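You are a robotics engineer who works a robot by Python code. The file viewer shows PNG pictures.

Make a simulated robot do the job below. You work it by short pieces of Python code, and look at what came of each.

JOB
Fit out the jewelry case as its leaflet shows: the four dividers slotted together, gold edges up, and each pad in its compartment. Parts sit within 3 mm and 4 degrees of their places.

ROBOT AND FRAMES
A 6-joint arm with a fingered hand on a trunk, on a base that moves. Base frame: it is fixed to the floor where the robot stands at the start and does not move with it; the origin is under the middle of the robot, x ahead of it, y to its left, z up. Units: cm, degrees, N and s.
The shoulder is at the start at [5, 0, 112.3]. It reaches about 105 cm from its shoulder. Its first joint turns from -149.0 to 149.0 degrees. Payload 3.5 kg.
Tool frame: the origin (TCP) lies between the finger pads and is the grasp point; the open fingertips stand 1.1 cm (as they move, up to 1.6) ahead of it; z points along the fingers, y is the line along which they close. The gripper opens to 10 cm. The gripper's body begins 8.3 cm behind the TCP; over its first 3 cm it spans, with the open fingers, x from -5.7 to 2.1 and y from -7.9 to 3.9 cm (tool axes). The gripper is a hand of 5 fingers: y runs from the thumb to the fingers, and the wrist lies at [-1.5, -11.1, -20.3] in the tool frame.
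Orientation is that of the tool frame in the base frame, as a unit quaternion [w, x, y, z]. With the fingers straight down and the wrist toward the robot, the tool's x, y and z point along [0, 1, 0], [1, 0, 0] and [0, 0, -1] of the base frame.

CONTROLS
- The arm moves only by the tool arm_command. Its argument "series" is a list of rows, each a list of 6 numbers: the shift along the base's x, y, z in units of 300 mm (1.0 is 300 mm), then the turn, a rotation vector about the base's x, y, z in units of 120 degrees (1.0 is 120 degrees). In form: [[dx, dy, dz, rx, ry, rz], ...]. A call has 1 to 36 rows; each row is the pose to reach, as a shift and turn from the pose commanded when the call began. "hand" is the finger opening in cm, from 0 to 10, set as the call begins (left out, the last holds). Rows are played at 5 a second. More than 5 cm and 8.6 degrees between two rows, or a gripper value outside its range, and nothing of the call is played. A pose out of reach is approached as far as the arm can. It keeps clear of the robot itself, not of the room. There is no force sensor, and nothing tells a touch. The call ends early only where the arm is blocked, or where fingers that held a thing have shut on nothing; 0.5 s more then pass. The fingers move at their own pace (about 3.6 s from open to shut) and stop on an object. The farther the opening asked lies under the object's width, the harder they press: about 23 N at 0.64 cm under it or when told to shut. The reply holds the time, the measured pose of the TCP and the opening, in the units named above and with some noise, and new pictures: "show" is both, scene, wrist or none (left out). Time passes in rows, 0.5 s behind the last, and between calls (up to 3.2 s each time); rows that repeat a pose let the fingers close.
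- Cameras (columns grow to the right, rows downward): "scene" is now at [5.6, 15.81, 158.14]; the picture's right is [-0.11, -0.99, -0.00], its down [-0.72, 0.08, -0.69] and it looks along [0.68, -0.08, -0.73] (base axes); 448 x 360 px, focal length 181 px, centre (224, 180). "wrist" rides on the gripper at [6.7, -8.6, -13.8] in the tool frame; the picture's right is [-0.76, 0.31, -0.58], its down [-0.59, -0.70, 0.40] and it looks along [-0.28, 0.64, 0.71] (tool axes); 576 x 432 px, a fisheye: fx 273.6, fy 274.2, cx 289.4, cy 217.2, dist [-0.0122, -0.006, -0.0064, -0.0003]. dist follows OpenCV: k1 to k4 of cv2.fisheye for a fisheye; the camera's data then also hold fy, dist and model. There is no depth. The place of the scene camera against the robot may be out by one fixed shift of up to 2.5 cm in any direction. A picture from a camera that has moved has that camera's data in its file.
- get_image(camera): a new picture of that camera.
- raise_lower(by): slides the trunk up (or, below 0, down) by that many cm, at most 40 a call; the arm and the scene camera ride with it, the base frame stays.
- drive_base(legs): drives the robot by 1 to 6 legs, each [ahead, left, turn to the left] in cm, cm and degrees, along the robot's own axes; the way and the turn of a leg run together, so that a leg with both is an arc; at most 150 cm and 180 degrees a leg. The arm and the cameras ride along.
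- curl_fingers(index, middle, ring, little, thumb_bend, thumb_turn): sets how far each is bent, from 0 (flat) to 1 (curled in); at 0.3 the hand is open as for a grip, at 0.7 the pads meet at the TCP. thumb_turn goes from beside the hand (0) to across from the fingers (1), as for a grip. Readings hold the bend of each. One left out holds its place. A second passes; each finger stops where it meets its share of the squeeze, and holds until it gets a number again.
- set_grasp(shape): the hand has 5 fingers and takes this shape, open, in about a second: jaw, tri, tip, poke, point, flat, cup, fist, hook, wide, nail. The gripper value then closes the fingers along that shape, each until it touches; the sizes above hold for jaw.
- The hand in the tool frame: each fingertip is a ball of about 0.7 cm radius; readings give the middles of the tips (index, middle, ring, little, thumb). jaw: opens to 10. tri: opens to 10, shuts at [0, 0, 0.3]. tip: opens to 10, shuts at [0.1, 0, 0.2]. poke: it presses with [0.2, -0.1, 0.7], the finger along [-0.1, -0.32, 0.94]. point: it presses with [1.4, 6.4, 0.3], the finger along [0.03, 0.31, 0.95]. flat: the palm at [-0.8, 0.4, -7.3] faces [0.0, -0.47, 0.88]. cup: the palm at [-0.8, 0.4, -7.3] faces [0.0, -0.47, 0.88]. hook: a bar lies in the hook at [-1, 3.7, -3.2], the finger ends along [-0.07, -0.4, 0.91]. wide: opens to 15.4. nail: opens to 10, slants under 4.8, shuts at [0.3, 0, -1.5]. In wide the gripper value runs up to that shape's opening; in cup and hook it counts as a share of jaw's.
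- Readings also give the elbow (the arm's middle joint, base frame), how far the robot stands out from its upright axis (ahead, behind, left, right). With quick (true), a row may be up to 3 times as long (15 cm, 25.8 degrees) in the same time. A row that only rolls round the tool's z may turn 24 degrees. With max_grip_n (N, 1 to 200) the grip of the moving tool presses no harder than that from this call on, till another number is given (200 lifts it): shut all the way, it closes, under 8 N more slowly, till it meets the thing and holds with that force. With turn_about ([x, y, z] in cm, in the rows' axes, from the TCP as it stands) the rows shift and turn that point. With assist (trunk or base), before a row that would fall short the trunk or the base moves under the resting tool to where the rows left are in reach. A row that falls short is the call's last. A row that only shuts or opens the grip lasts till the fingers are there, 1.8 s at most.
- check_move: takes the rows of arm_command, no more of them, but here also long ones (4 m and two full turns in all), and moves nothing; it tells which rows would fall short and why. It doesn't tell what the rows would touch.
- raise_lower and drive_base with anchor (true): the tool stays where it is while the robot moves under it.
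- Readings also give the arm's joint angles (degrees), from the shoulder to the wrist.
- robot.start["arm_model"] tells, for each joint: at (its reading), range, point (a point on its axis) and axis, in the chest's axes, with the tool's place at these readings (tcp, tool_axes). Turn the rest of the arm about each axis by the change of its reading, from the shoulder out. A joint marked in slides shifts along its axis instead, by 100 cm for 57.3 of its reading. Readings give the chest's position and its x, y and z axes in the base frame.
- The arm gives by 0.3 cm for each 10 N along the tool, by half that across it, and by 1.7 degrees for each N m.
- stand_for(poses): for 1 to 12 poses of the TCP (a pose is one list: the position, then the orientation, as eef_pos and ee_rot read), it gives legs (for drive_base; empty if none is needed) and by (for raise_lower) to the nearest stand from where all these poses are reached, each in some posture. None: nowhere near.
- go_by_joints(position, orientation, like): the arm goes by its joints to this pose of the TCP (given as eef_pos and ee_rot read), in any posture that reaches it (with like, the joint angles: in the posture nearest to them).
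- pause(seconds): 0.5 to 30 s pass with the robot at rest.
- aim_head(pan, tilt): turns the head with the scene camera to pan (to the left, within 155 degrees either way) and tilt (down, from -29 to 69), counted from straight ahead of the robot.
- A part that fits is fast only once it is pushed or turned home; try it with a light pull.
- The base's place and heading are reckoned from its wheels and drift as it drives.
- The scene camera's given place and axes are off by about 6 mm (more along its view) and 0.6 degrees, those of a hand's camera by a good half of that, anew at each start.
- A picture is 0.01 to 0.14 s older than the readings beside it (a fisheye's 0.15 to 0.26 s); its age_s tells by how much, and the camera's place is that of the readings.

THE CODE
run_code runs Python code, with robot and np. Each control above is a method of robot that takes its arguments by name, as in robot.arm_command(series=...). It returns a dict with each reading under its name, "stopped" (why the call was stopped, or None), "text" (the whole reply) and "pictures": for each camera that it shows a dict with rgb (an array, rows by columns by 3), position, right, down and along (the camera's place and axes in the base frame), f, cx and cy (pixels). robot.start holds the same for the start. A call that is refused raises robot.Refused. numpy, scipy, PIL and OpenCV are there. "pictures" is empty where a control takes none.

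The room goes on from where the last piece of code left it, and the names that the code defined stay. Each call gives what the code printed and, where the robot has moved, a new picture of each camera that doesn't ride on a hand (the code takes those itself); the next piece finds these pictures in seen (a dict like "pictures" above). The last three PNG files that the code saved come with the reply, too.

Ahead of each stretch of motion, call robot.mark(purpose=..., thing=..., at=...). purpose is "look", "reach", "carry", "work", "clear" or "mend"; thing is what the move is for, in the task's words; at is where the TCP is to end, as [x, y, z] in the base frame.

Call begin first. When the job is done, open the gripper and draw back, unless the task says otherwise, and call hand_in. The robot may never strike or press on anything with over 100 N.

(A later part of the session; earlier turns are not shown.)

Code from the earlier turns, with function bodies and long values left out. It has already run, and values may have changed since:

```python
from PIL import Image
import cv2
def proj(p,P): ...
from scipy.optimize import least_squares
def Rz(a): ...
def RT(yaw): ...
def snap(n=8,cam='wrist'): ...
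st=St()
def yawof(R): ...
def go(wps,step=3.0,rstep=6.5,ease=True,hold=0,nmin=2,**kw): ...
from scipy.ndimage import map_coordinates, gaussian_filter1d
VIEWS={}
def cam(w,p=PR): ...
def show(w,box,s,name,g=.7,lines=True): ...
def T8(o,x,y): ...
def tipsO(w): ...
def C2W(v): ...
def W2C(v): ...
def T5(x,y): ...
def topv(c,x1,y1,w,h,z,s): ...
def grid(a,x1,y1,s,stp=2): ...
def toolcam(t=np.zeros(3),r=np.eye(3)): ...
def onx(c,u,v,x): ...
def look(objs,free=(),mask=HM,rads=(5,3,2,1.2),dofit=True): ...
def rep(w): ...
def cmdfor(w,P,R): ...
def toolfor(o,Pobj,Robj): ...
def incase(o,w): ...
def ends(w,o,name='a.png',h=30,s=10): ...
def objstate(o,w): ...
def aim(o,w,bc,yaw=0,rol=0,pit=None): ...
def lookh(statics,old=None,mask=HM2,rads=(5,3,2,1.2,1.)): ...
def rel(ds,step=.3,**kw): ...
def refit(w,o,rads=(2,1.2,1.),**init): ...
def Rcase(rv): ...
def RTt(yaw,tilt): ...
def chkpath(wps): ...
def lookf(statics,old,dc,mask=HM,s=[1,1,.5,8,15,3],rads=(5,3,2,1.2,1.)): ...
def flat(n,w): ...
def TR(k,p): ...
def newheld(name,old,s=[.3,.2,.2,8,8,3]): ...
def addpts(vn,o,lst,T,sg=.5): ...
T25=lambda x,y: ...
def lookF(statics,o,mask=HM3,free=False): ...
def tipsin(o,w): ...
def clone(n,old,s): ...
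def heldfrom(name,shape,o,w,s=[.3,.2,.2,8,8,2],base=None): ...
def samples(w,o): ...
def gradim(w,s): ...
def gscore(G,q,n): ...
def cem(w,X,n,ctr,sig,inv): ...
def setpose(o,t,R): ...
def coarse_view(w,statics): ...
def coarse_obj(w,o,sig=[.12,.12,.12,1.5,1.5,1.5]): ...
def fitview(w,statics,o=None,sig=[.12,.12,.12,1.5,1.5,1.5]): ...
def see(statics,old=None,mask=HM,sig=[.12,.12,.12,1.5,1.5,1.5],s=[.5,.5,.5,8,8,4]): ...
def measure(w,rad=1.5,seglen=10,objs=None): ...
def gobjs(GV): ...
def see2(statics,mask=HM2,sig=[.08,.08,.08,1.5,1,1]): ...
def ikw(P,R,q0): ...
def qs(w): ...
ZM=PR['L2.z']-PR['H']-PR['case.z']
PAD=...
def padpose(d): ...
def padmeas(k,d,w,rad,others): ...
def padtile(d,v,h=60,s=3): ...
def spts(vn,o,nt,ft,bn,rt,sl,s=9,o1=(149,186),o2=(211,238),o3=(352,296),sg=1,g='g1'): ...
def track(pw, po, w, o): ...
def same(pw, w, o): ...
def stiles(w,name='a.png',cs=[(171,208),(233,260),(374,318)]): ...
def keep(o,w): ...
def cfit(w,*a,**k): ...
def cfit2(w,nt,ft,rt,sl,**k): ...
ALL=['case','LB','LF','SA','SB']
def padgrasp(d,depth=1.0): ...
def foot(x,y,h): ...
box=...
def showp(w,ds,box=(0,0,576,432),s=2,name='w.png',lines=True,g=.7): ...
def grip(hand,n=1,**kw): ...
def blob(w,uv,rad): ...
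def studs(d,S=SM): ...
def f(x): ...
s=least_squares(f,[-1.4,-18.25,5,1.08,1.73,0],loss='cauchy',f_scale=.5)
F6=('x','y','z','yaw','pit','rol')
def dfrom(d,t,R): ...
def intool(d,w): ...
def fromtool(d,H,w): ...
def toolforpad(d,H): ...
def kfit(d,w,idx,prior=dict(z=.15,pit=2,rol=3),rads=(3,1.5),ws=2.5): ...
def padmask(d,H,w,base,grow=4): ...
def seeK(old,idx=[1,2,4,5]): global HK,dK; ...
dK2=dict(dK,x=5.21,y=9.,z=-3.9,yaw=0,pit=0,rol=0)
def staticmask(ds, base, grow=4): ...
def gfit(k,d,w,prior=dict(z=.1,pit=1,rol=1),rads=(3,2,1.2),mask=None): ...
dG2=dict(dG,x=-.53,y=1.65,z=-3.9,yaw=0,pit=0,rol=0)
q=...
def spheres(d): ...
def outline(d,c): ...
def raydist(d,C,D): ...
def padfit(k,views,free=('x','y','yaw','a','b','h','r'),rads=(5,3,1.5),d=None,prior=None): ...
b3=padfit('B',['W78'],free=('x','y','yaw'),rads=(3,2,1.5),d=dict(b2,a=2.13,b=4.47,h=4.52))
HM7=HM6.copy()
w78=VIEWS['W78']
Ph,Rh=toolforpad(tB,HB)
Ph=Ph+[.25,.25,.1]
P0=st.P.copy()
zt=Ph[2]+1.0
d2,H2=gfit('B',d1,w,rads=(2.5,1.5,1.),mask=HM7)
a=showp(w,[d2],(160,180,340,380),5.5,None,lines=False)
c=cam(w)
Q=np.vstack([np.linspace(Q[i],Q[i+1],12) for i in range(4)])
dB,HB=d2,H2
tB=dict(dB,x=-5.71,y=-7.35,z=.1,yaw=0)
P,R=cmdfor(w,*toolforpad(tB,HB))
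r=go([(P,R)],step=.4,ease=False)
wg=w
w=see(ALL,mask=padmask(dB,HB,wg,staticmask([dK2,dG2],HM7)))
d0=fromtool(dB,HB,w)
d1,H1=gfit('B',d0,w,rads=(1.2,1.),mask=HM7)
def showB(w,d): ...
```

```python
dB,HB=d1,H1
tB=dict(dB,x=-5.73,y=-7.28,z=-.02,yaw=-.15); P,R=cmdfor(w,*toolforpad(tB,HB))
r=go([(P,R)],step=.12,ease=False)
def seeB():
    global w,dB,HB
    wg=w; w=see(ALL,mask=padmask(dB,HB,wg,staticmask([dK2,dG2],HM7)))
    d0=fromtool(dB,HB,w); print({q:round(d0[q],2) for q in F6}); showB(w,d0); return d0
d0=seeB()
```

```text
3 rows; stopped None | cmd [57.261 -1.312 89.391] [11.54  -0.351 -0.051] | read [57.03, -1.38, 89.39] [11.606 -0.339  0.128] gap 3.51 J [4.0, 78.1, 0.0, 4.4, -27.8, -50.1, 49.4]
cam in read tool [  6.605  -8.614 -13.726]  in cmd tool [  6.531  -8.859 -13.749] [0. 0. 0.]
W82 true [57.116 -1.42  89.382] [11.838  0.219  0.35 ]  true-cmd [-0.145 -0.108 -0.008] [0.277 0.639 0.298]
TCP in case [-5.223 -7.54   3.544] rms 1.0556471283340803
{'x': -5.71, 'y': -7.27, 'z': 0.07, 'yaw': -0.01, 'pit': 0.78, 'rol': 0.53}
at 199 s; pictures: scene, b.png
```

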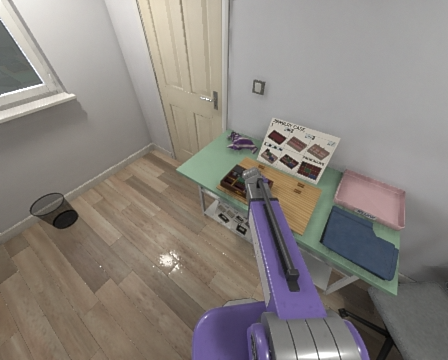

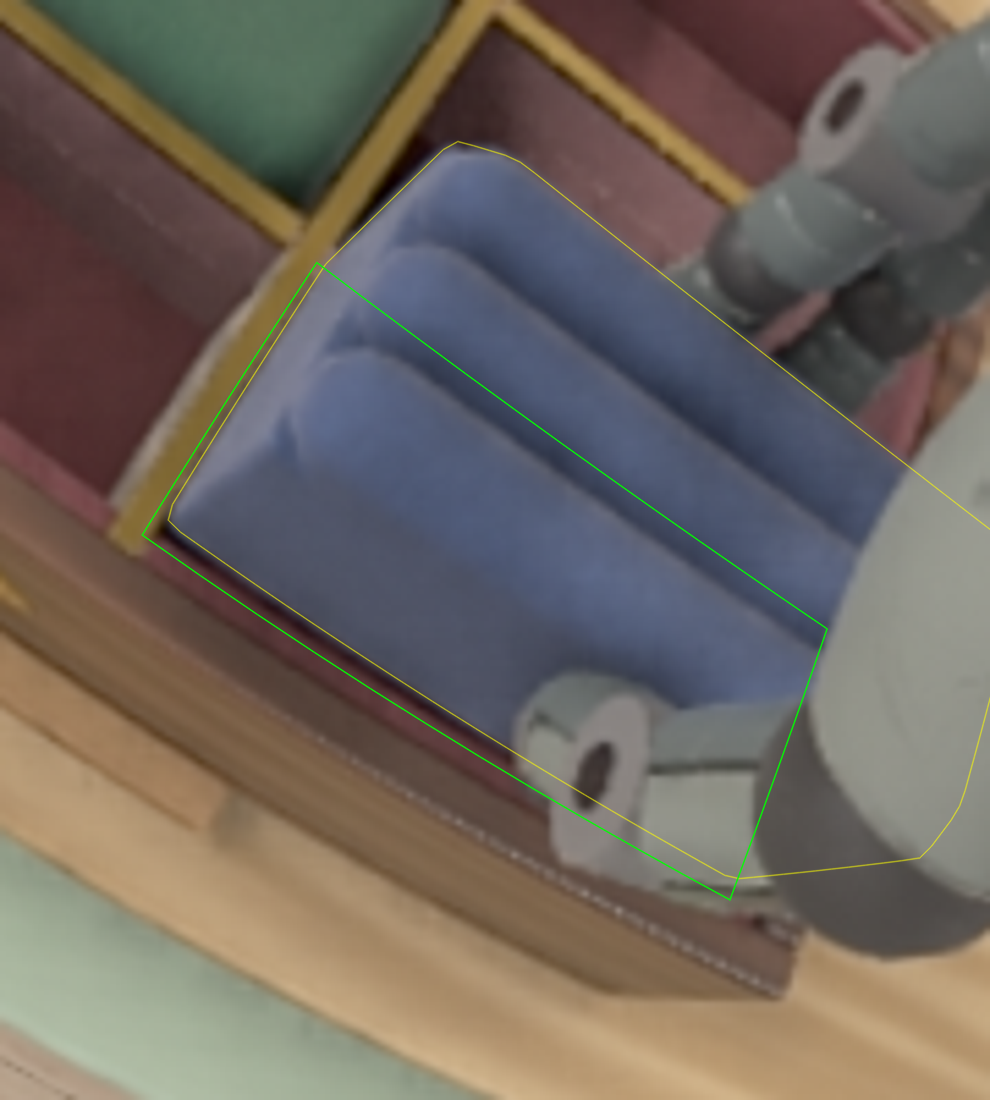

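```python
r=rel([(0,-.08,-.1),(0,-.08,-1.15)],step=.25); print(r['fingertips'])
d0=seeB()
```

```text
5 rows; stopped None | cmd [57.276 -1.39  88.241] [11.54  -0.351 -0.051] | read [57.07, -1.48, 88.28] [11.606 -0.339  0.128] gap 3.5 J [4.1, 77.0, 0.0, 4.5, -28.2, -49.1, 50.0]
[[0.87, 2.26, 0.39], [-0.81, 2.26, 0.33], [-2.3, -1.93, -5.47], [-3.15, -1.69, -6.35], [0.06, -3.26, 0.3]]
cam in read tool [  6.734  -8.597 -13.796]  in cmd tool [  6.634  -8.822 -13.859] [0. 0. 0.]
W83 true [57.162 -1.596 88.365] [11.863  0.48   0.495]  true-cmd [-0.114 -0.205  0.125] [0.367 0.925 0.322]
TCP in case [-5.21  -7.722  2.527] rms 1.0806543450226302
{'x': -5.71, 'y': -7.44, 'z': -0.95, 'yaw': 0.01, 'pit': 1.04, 'rol': 0.67}
at 200 s; pictures: scene, b.png
```

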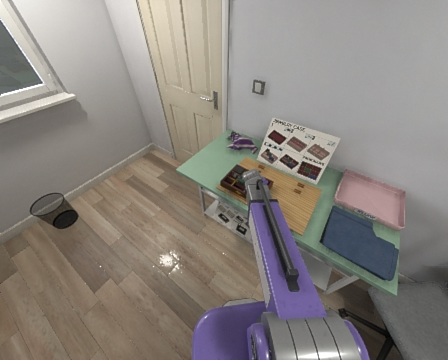

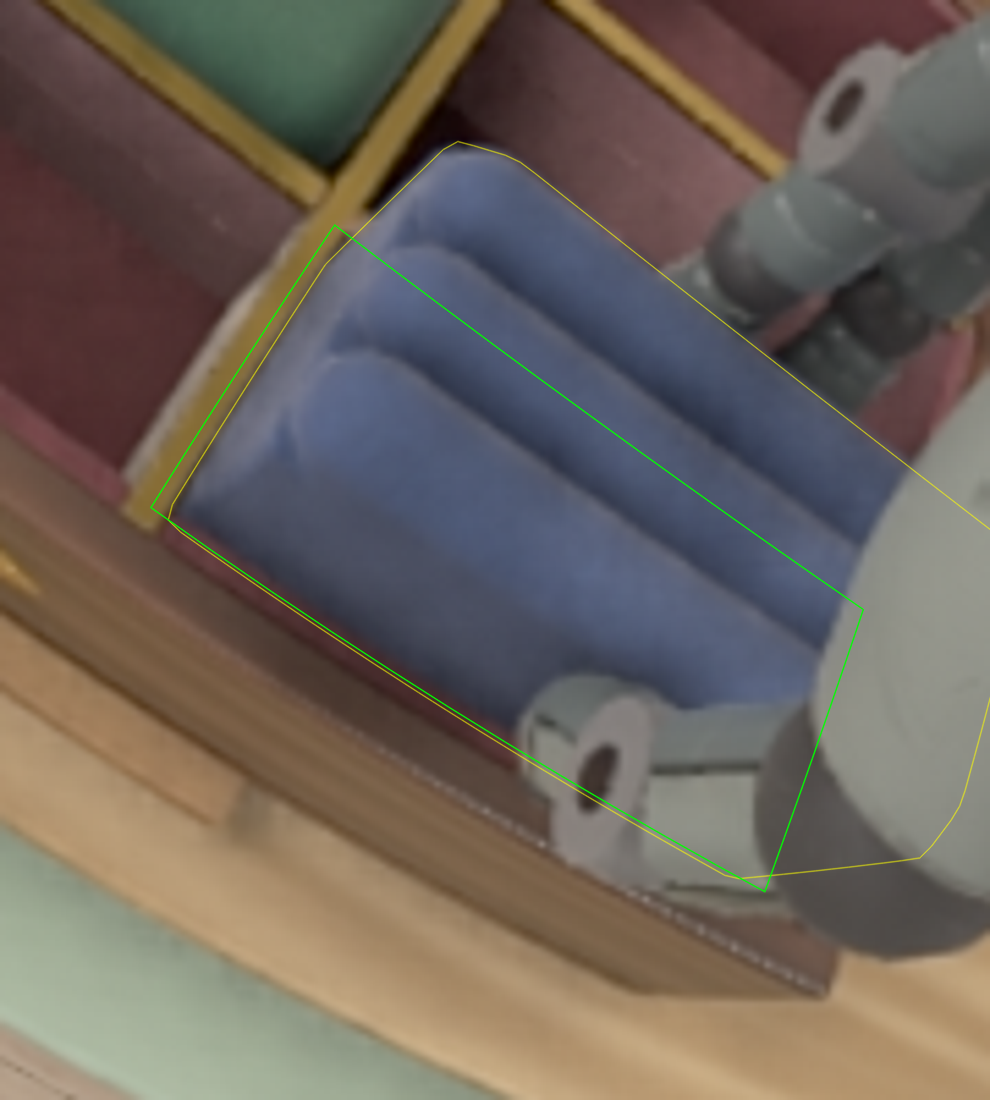

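```python
r=rel([(0,.03,-1.25)],step=.45); print(r['fingertips'])
robot.mark(purpose='clear',thing='blue pad',at=[float(v) for v in st.P+[0,0,6]])
r=grip(6.2)
dB2=dict(dB,x=-5.72,y=-7.37,z=-3.9,yaw=0,pit=0,rol=0); PAD['B']=dB2
w=see(ALL,mask=staticmask([dK2,dG2,dB2],HM7))
showB(w,dB2); showp(w,[dB2,dG2,dK2],lines=False);
```

```text
3 rows; stopped None | cmd [57.271 -1.361 86.991] [11.54  -0.351 -0.051] | read [56.85, -1.42, 87.15] [11.606 -0.194  0.306] gap 3.5 J [4.1, 75.9, 0.0, 4.7, -28.5, -48.2, 50.7]
[[0.87, 2.26, 0.39], [-0.81, 2.26, 0.33], [-2.3, -1.93, -5.47], [-3.15, -1.69, -6.35], [0.06, -3.26, 0.3]]
204.2 None gap 6.2 [[0.81, 3.86, 0.41], [-0.83, 3.81, 0.41], [-2.27, -1.56, -4.1], [-3.35, -1.58, -4.92], [-0.03, -3.88, 0.31]] [0.45, 0.46, 0.93, 0.96, 0.45, 1.0]
cam in read tool [  6.634  -8.576 -13.85 ]  in cmd tool [  6.575  -8.879 -13.9  ] [0. 0. 0.]
W84 true [56.996 -1.536 87.044] [11.709  0.121  0.246]  true-cmd [-0.275 -0.175  0.053] [0.196 0.522 0.169]
TCP in case [-5.363 -7.632  1.205] rms 0.8904731547841067
at 204 s; pictures: scene, b.png, w.png
```

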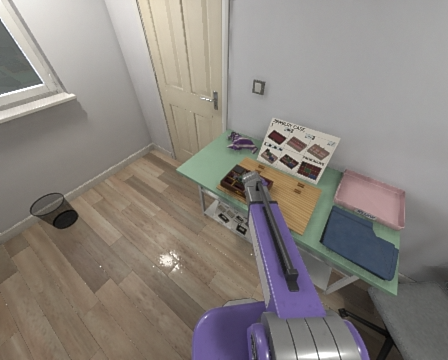

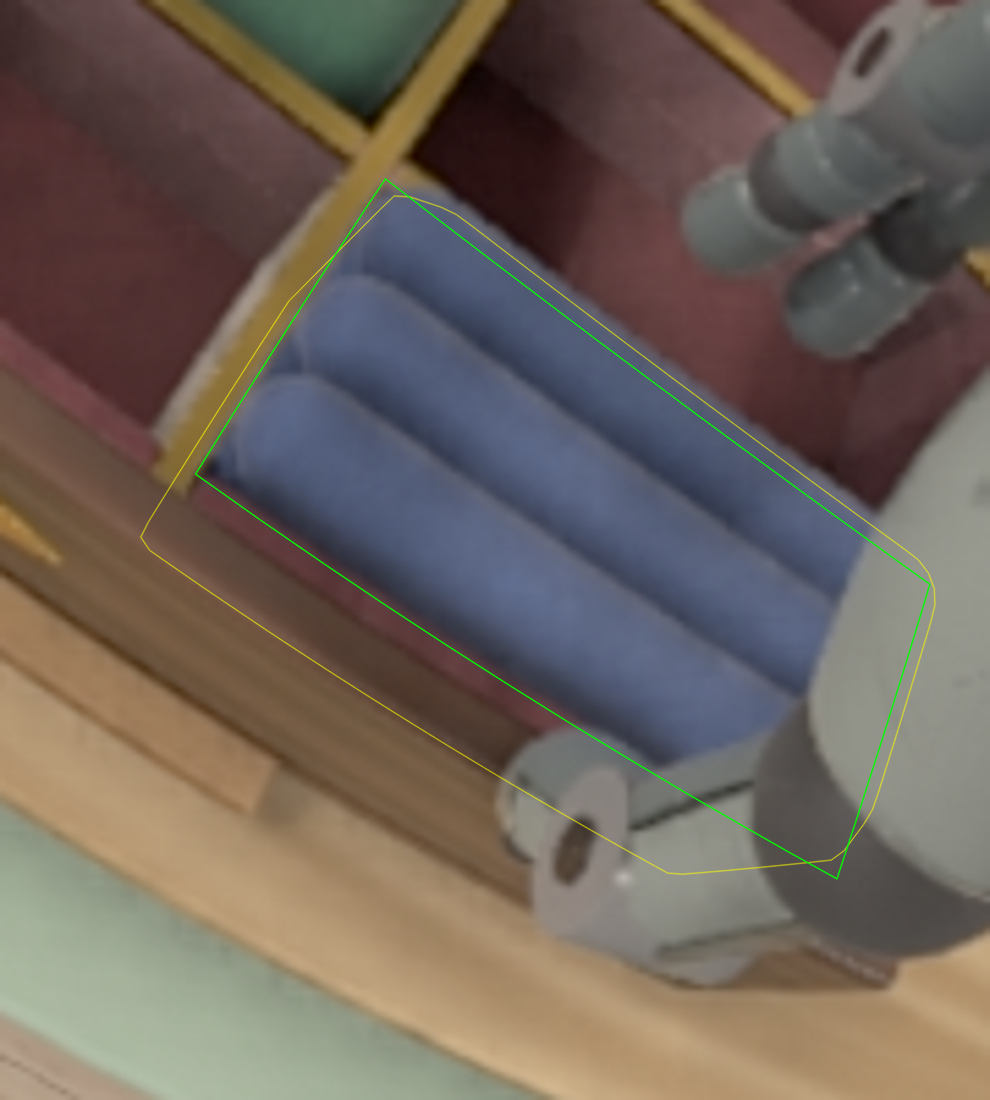

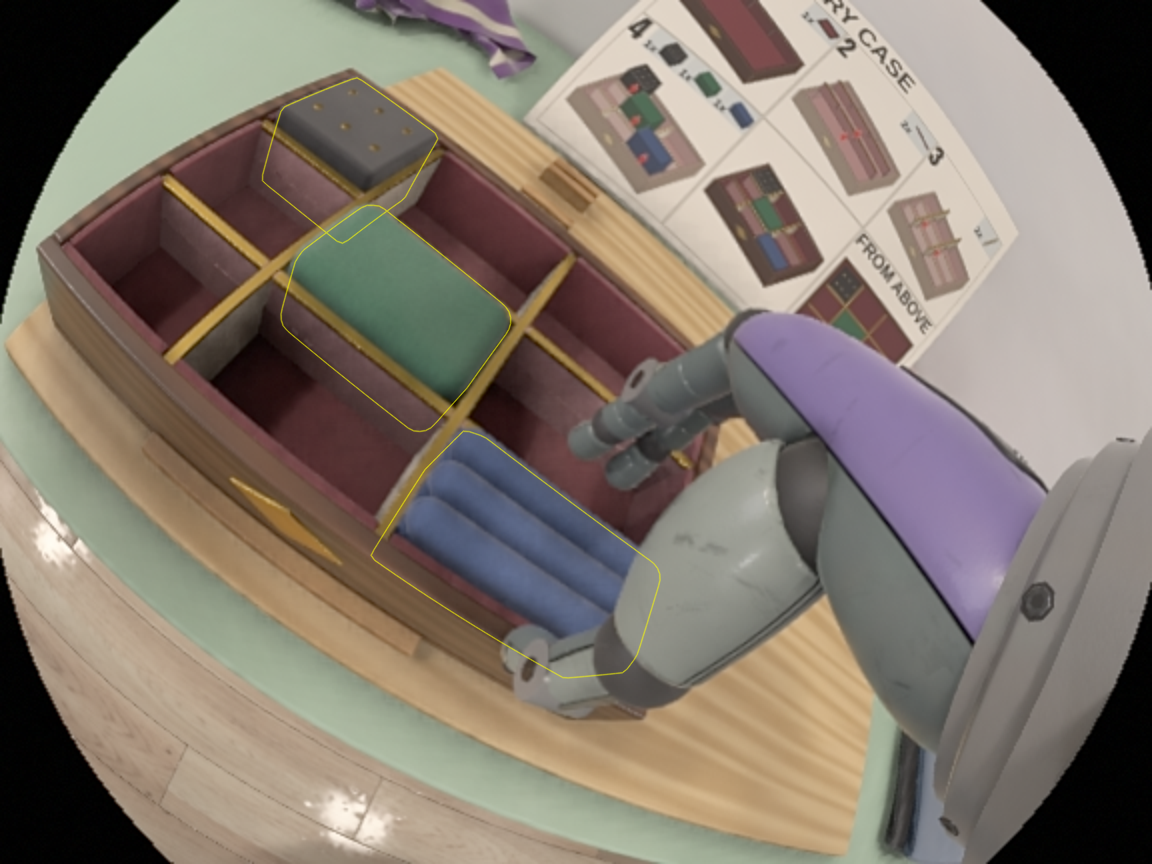

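```python
def rollpts(d,c):
    # surface points of the three rolls that face the camera
    rt=d['a']/3; L=[]
    for i in(-1,0,1):
        for y in np.arange(-2.2,d['b']-rt,.1):
            for a in np.radians(np.arange(-75,56,6)): L.append([2*i*rt+rt*np.sin(a),y,d['h']/2-rt+rt*np.cos(a)])
        for e in np.radians(np.arange(0,85,7)):
            for a in np.radians(np.arange(-75,56,8)): L.append([2*i*rt+rt*np.sin(a)*np.cos(e),d['b']-rt+rt*np.sin(e),d['h']/2-rt+rt*np.cos(a)*np.cos(e)])
    return np.array(L)
def hp(w,s1,s2=4):
    I=np.log(w['f32'].astype(np.float32)+10); return cv2.GaussianBlur(I,(0,0),s1)-cv2.GaussianBlur(I,(0,0),s2)
def smp(I,q): return np.array([map_coordinates(I[...,k],[q[:,1]-.5,q[:,0]-.5],order=1) for k in range(3)]).T
def align(wr,dr,wn,dn,free=('x','y','z','yaw')):
    L=rollpts(dr,None); L=L[(L[:,0]>-1.7)&(L[:,0]<1.3)&(L[:,1]<4.3)]; t,R=padpose(dr); qr=proj(cam(wr),t+L@R.T); c=cam(wn); dn=dict(dn)
    for s1 in(2,1,.6):
        A=smp(hp(wr,s1),qr); In=hp(wn,s1)
        def f(x):
            e=dict(dn); e.update(zip(free,x)); t,R=padpose(e); B=smp(In,proj(c,t+L@R.T)); B=B-B.mean(0); A0=A-A.mean(0); return (B/B.std()-A0/A0.std()).ravel()
        J=lambda x:np.array([(f(x+e)-f(x-e))/.02 for e in np.eye(len(x))*.01]).T
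        s=least_squares(f,[dn[q] for q in free],jac=J,loss='soft_l1',f_scale=.3); dn.update(zip(free,map(float,s.x)))
    print(wr['name'],'->',wn['name'],{q:round(dn[q],2) for q in F6},np.std(s.fun).round(2)); return dn
for vn in('W83','W82','W81','W80'):
    v=VIEWS[vn]; e=align(v,fromtool(dB,HB,v),w,dict(dB2,x=-5.6)); align(v,fromtool(dB,HB,v),w,e,F6)
e=align(w78,dict(b3,z=ZM,pit=0,rol=0),w,dict(dB2,x=-5.6))
for vn in('W84','W83','W80'): kfit(dK2,VIEWS[vn],[0,1,2,3,4,5],prior=dict(z=1,pit=2,rol=3),rads=())
show(w,(160,150,360,390),4.5,'b.png');
```

```text
W83 -> W84 {'x': -5.65, 'y': -7.18, 'z': -3.84, 'yaw': -0.55, 'pit': 0, 'rol': 0} 0.58
W83 -> W84 {'x': -5.63, 'y': -6.95, 'z': -3.89, 'yaw': 2.28, 'pit': 0.18, 'rol': 4.98} 0.56
W82 -> W84 {'x': -5.62, 'y': -7.19, 'z': -3.88, 'yaw': -0.25, 'pit': 0, 'rol': 0} 0.56
W82 -> W84 {'x': -5.58, 'y': -7.02, 'z': -3.96, 'yaw': 1.94, 'pit': -0.12, 'rol': 3.9} 0.54
W81 -> W84 {'x': -5.63, 'y': -7.2, 'z': -3.87, 'yaw': 0.14, 'pit': 0, 'rol': 0} 0.58
W81 -> W84 {'x': -5.59, 'y': -7.0, 'z': -3.95, 'yaw': 2.7, 'pit': -0.06, 'rol': 4.53} 0.56
W80 -> W84 {'x': -5.62, 'y': -7.2, 'z': -3.88, 'yaw': 0.15, 'pit': 0, 'rol': 0} 0.58
W80 -> W84 {'x': -5.6, 'y': -7.01, 'z': -3.93, 'yaw': 2.57, 'pit': 0.1, 'rol': 4.28} 0.57
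W78 -> W84 {'x': -5.72, 'y': -7.32, 'z': -3.81, 'yaw': 0.02, 'pit': 0, 'rol': 0} 0.4
{'x': 5.04, 'y': 8.94, 'z': -3.75, 'yaw': -0.23, 'pit': 0.03, 'rol': -0.44} [-0.  0.  0.  0.  0. -0.  0. -0.  0. -0. -0.  0.] 15
{'x': 4.98, 'y': 8.89, 'z': -3.66, 'yaw': 0.39, 'pit': 0.64, 'rol': 0.19} [ 0.   0.  -0.1 -0.   0.1  0.  -0.  -0.1  0.1  0.1 -0.1 -0. ] 15
{'x': 5.12, 'y': 8.95, 'z': -3.77, 'yaw': -0.28, 'pit': -0.21, 'rol': -0.49} [-0.  -0.   0.1  0.  -0.  -0.   0.   0.  -0.   0.   0.  -0. ] 15
at 204 s; pictures: b.png
```

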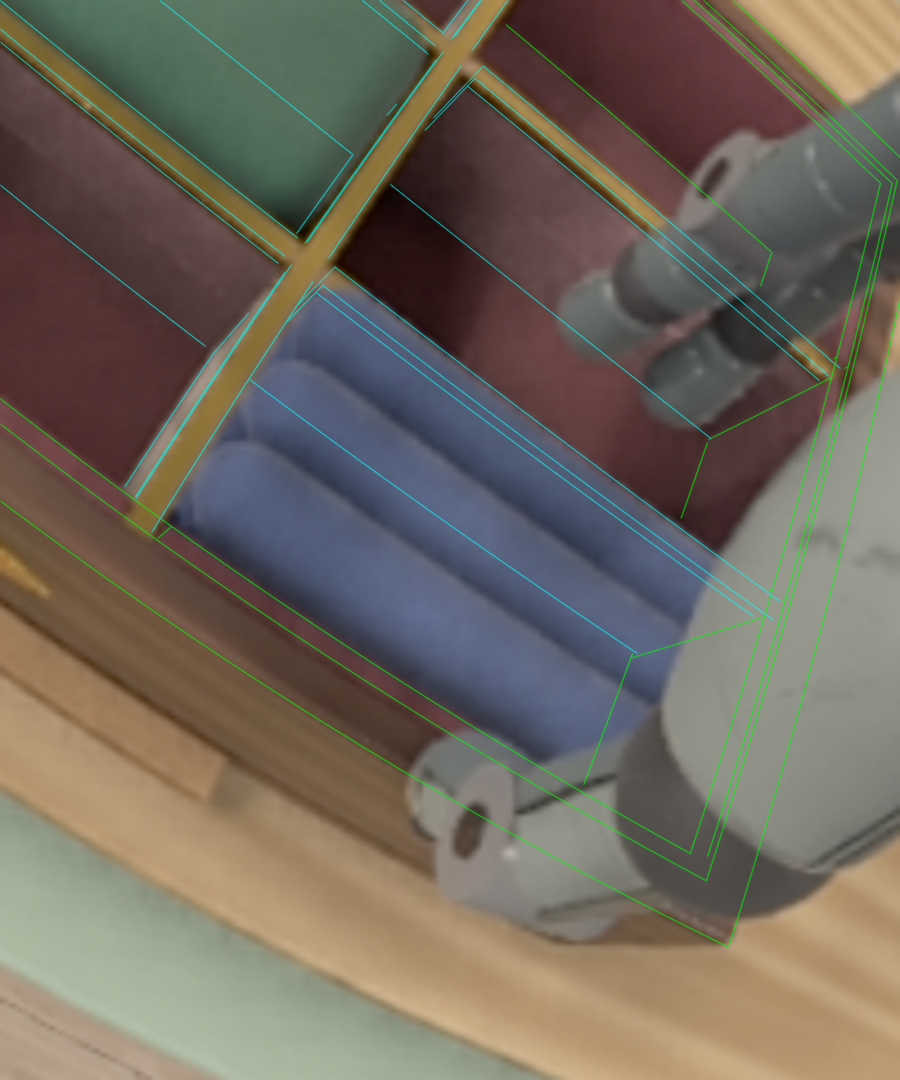

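```python
Pe=C2W([-6,-28,8]); Re=RT(35)
robot.mark(purpose='clear',thing='jewelry case',at=[float(v) for v in Pe])
P0=st.P.copy()
r=go([(P0+[0,0,2.5],st.R),(np.r_[P0[:2]+.15*(Pe-P0)[:2],P0[2]+5],RT(15)),(Pe,Re)],step=3,hand=8)
w=see(ALL,mask=staticmask([dK2,dG2,dB2],HM7))
showp(w,[dB2,dG2,dK2],lines=False)
q=proj(cam(w),np.array([C2W([i*9.2,j*13.2,k]) for i in(-1,1) for j in(-1,1) for k in(0,-4.7)])); box=tuple(int(v) for v in np.r_[q.min(0)-8,q.max(0)+8]); s=1100/(box[2]-box[0])
showp(w,[dB2,dG2,dK2],box,s,'a.png'); showp(w,[],box,s,'b.png',lines=False);
```

```text
NOT MOVED would fall short: row 7, 8, 9, 10 (row 7: joint 3 at its end (1 is at the shoulder); short by 2.6 cm and 3.0 degrees; the last pose is in reach with the trunk moved by -25.0 cm; with assist the robot looks for a place from which the rows are in reach)
fingertips at the last pose, as now bent (base frame): [[62.6, -18.9, 93.4], [63.5, -20.3, 93.4], [59.9, -24.6, 97.9], [60.5, -25.4, 98.7], [56.7, -24.0, 93.5]]
Traceback (most recent call last):
  File "code131", line 4, in <module>
    r=go([(P0+[0,0,2.5],st.R),(np.r_[P0[:2]+.15*(Pe-P0)[:2],P0[2]+5],RT(15)),(Pe,Re)],step=3,hand=8)
  File "code13", line 26, in go
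    if not t.startswith('every row'): print('NOT MOVED',t); raise RuntimeError(t)
                                                            ^^^^^^^^^^^^^^^^^^^^^
RuntimeError: would fall short: row 7, 8, 9, 10 (row 7: joint 3 at its end (1 is at the shoulder); short by 2.6 cm and 3.0 degrees; the last pose is in reach with the trunk moved by -25.0 cm; with assist the robot looks for a place from which the rows are in reach)
fingertips at the last pose, as now bent (base frame): [[62.6, -18.9, 93.4], [63.5, -20.3, 93.4], [59.9, -24.6, 97.9], [60.5, -25.4, 98.7], [56.7, -24.0, 93.5]]
at 204 s; pictures: scene
```

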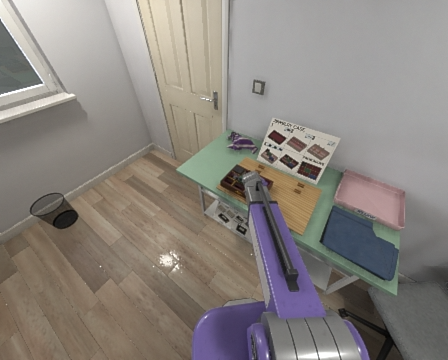

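```python
Pe=C2W([-1,-29,8]); Re=RT(40)
robot.mark(purpose='clear',thing='jewelry case',at=[float(v) for v in Pe])
P0=st.P.copy()
r=go([(P0+[0,0,2.5],st.R),(np.r_[P0[:2]+.15*(Pe-P0)[:2],P0[2]+5],RT(15)),(Pe,Re)],step=3,hand=8)
w=see(ALL,mask=staticmask([dK2,dG2,dB2],HM7))
showp(w,[dB2,dG2,dK2],lines=False)
q=proj(cam(w),np.array([C2W([i*9.2,j*13.2,k]) for i in(-1,1) for j in(-1,1) for k in(0,-4.7)])); box=tuple(int(v) for v in np.r_[q.min(0)-8,q.max(0)+8]); s=1100/(box[2]-box[0])
showp(w,[dB2,dG2,dK2],box,s,'a.png'); showp(w,[],box,s,'b.png',lines=False);
```

```text
10 rows; stopped None | cmd [ 65.208 -21.739  93.84 ] [40.  0.  0.] | read [65.06, -21.97, 93.81] [39.945  0.048  0.104] gap 7.95 J [34.1, 82.0, 0.0, 1.4, 17.6, -48.4, -29.5]
cam in read tool [  6.853  -8.772 -13.71 ]  in cmd tool [  6.754  -9.015 -13.7  ] [0. 0. 0.]
W85 true [ 65.184 -22.13   93.685] [39.991 -0.032  0.452]  true-cmd [-0.023 -0.391 -0.155] [ 0.367  0.266 -0.009]
TCP in case [ -1.095 -29.38    7.845] rms 1.0215545803928856
at 207 s; pictures: scene, w.png, a.png, b.png
```

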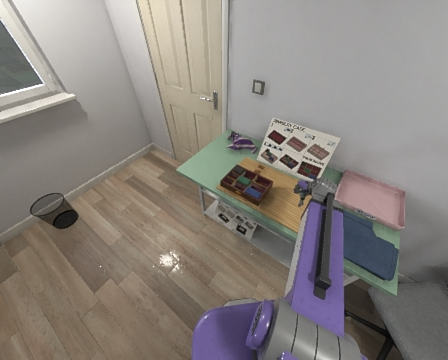

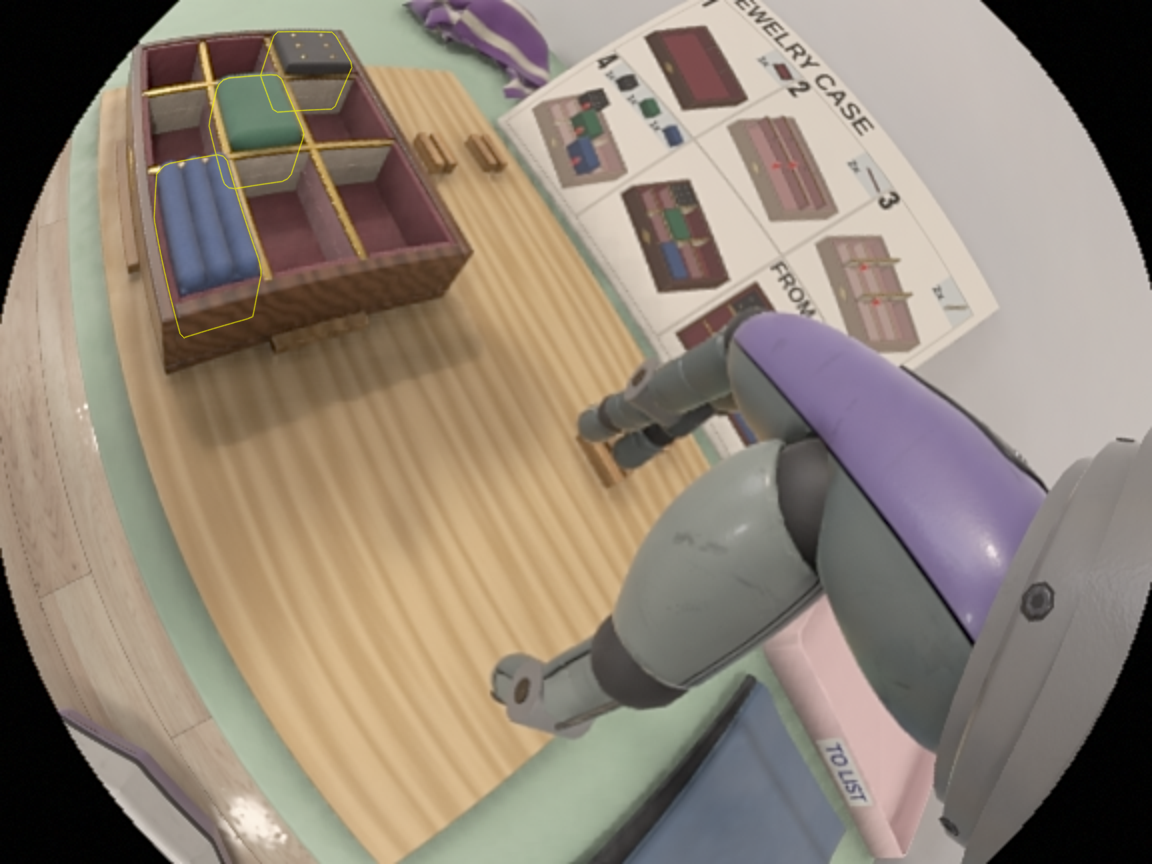

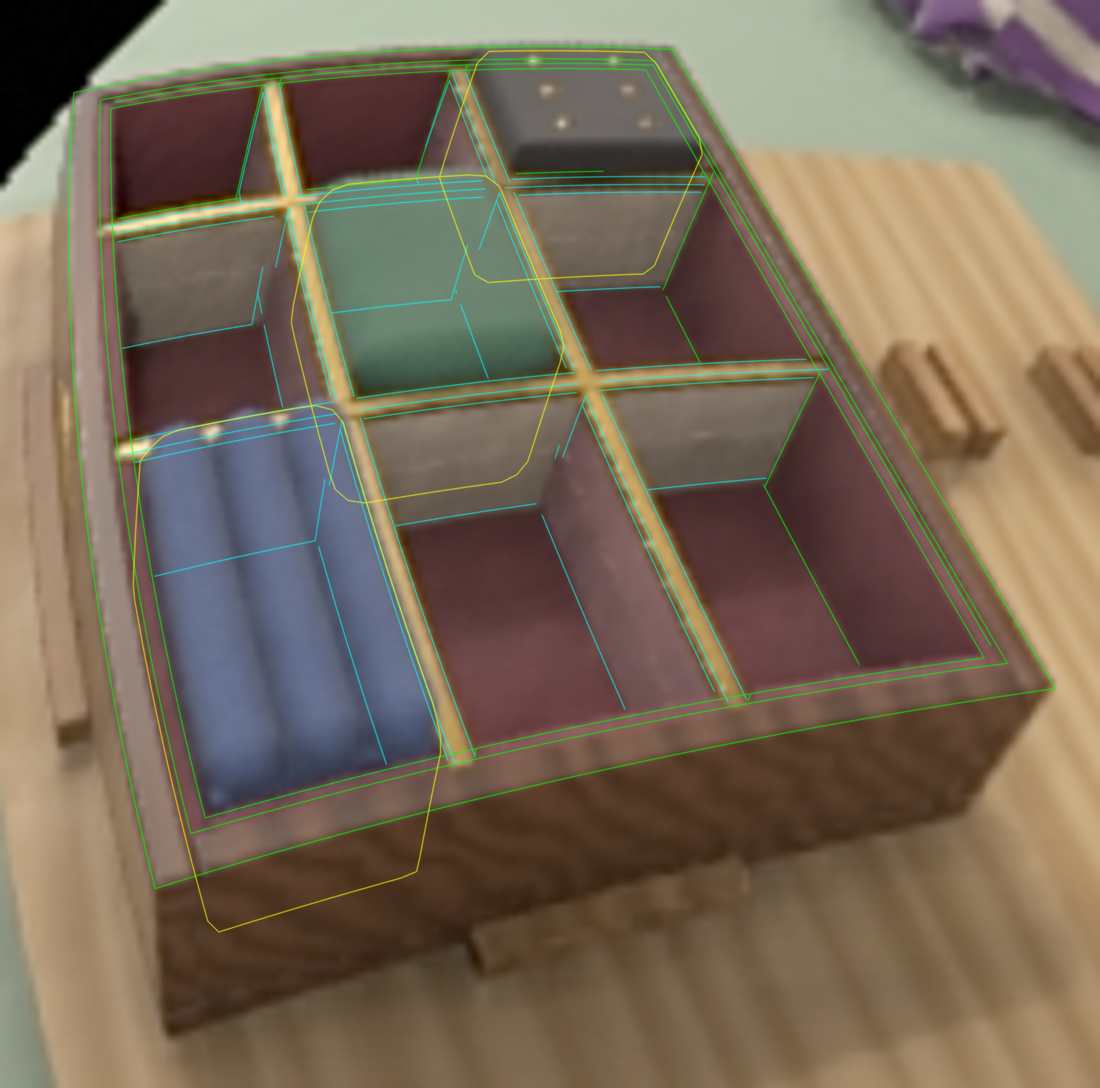

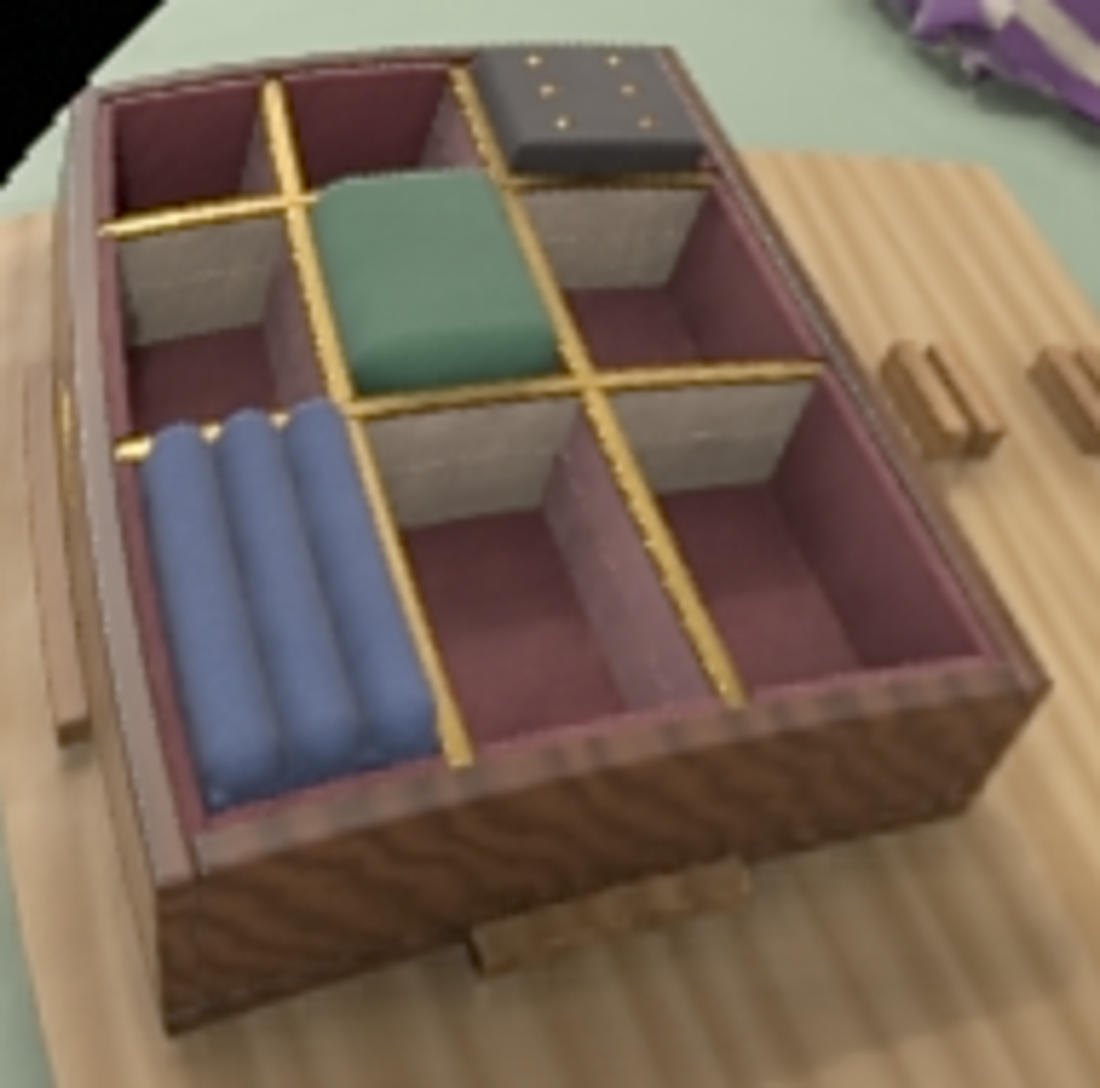

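```python
obs={}
for vn,idx in [('W72',[1,2,3,4,5]),('W75',range(6)),('W80',range(6)),('W84',range(6)),('W85',range(6))]:
    v=VIEWS[vn]; c=cam(v); X=studs(dK2); q=proj(c,X); rad=.25*274/np.linalg.norm(X[0]-c['position'])+.5
    obs[vn]=[(i,blob(v,q[i],rad)) for i in idx]
def f(x):
    d=dict(dK2); d.update(x=x[0],y=x[1],z=x[2],yaw=x[3]); X=studs(d)
    return np.concatenate([(o-proj(cam(VIEWS[vn]),X)[i]) for vn in obs for i,o in obs[vn] if o is not None])
s=least_squares(f,[5.2,9,-3.9,0],loss='cauchy',f_scale=.5); print('black',s.x,np.median(abs(s.fun)))
align(VIEWS['W84'],dict(dB2,x=-5.7,y=-7.32,z=-3.82),VIEWS['W85'],dict(dB2,x=-5.7,y=-7.32,z=-3.82),free=('x','z'))
# green: far top edge against the seated model, several heights
T=[showp(w,[dict(dG2,z=z),dict(dB2,z=z),dict(dK2,z=z)],(70,10,185,100),5.5,None,lines=False) for z in(-3.9,-3.75,-3.5)]
Image.fromarray(np.hstack(T)).save('a.png')
p=snap(8,'scene'); Image.fromarray(p['rgb']).crop((165,110,425,320)).resize((1300,1050),Image.BICUBIC).save('s.png')
```

```text
black [ 5.167  8.998 -3.804  0.039] 0.20154671846630023
W84 -> W85 {'x': -5.56, 'y': -7.32, 'z': -4.5, 'yaw': 0, 'pit': 0, 'rol': 0} 0.66
at 207 s; pictures: a.png, s.png
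```

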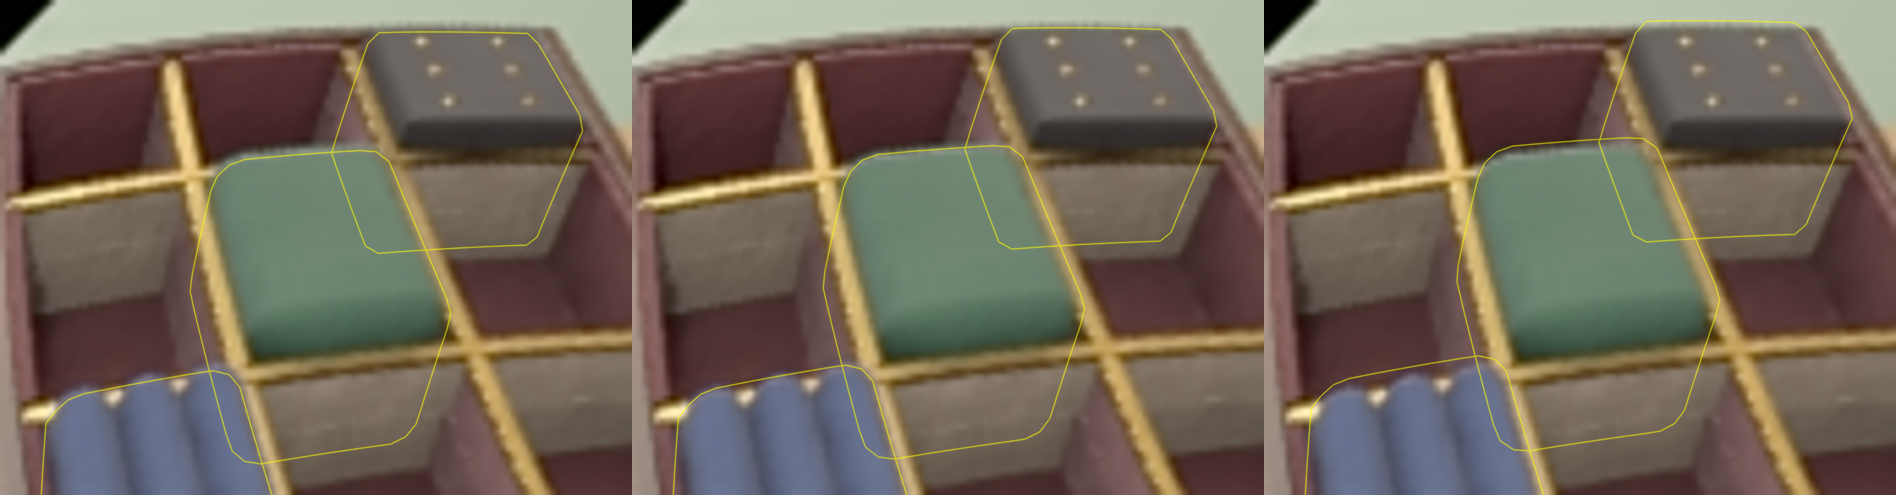

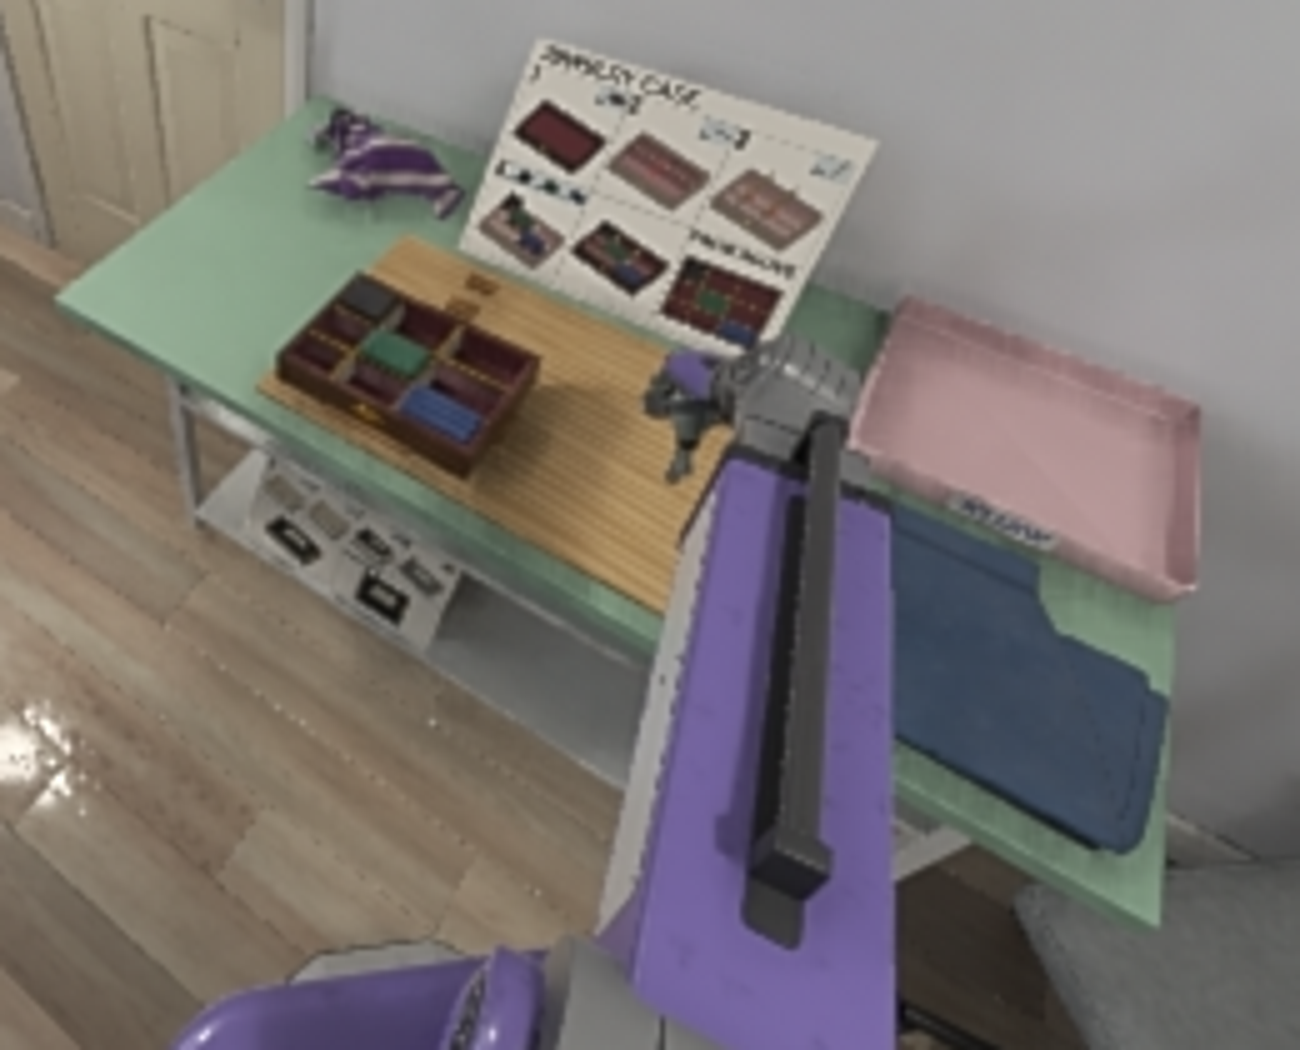

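Request:
hand_in()

```text
Handed in.
```

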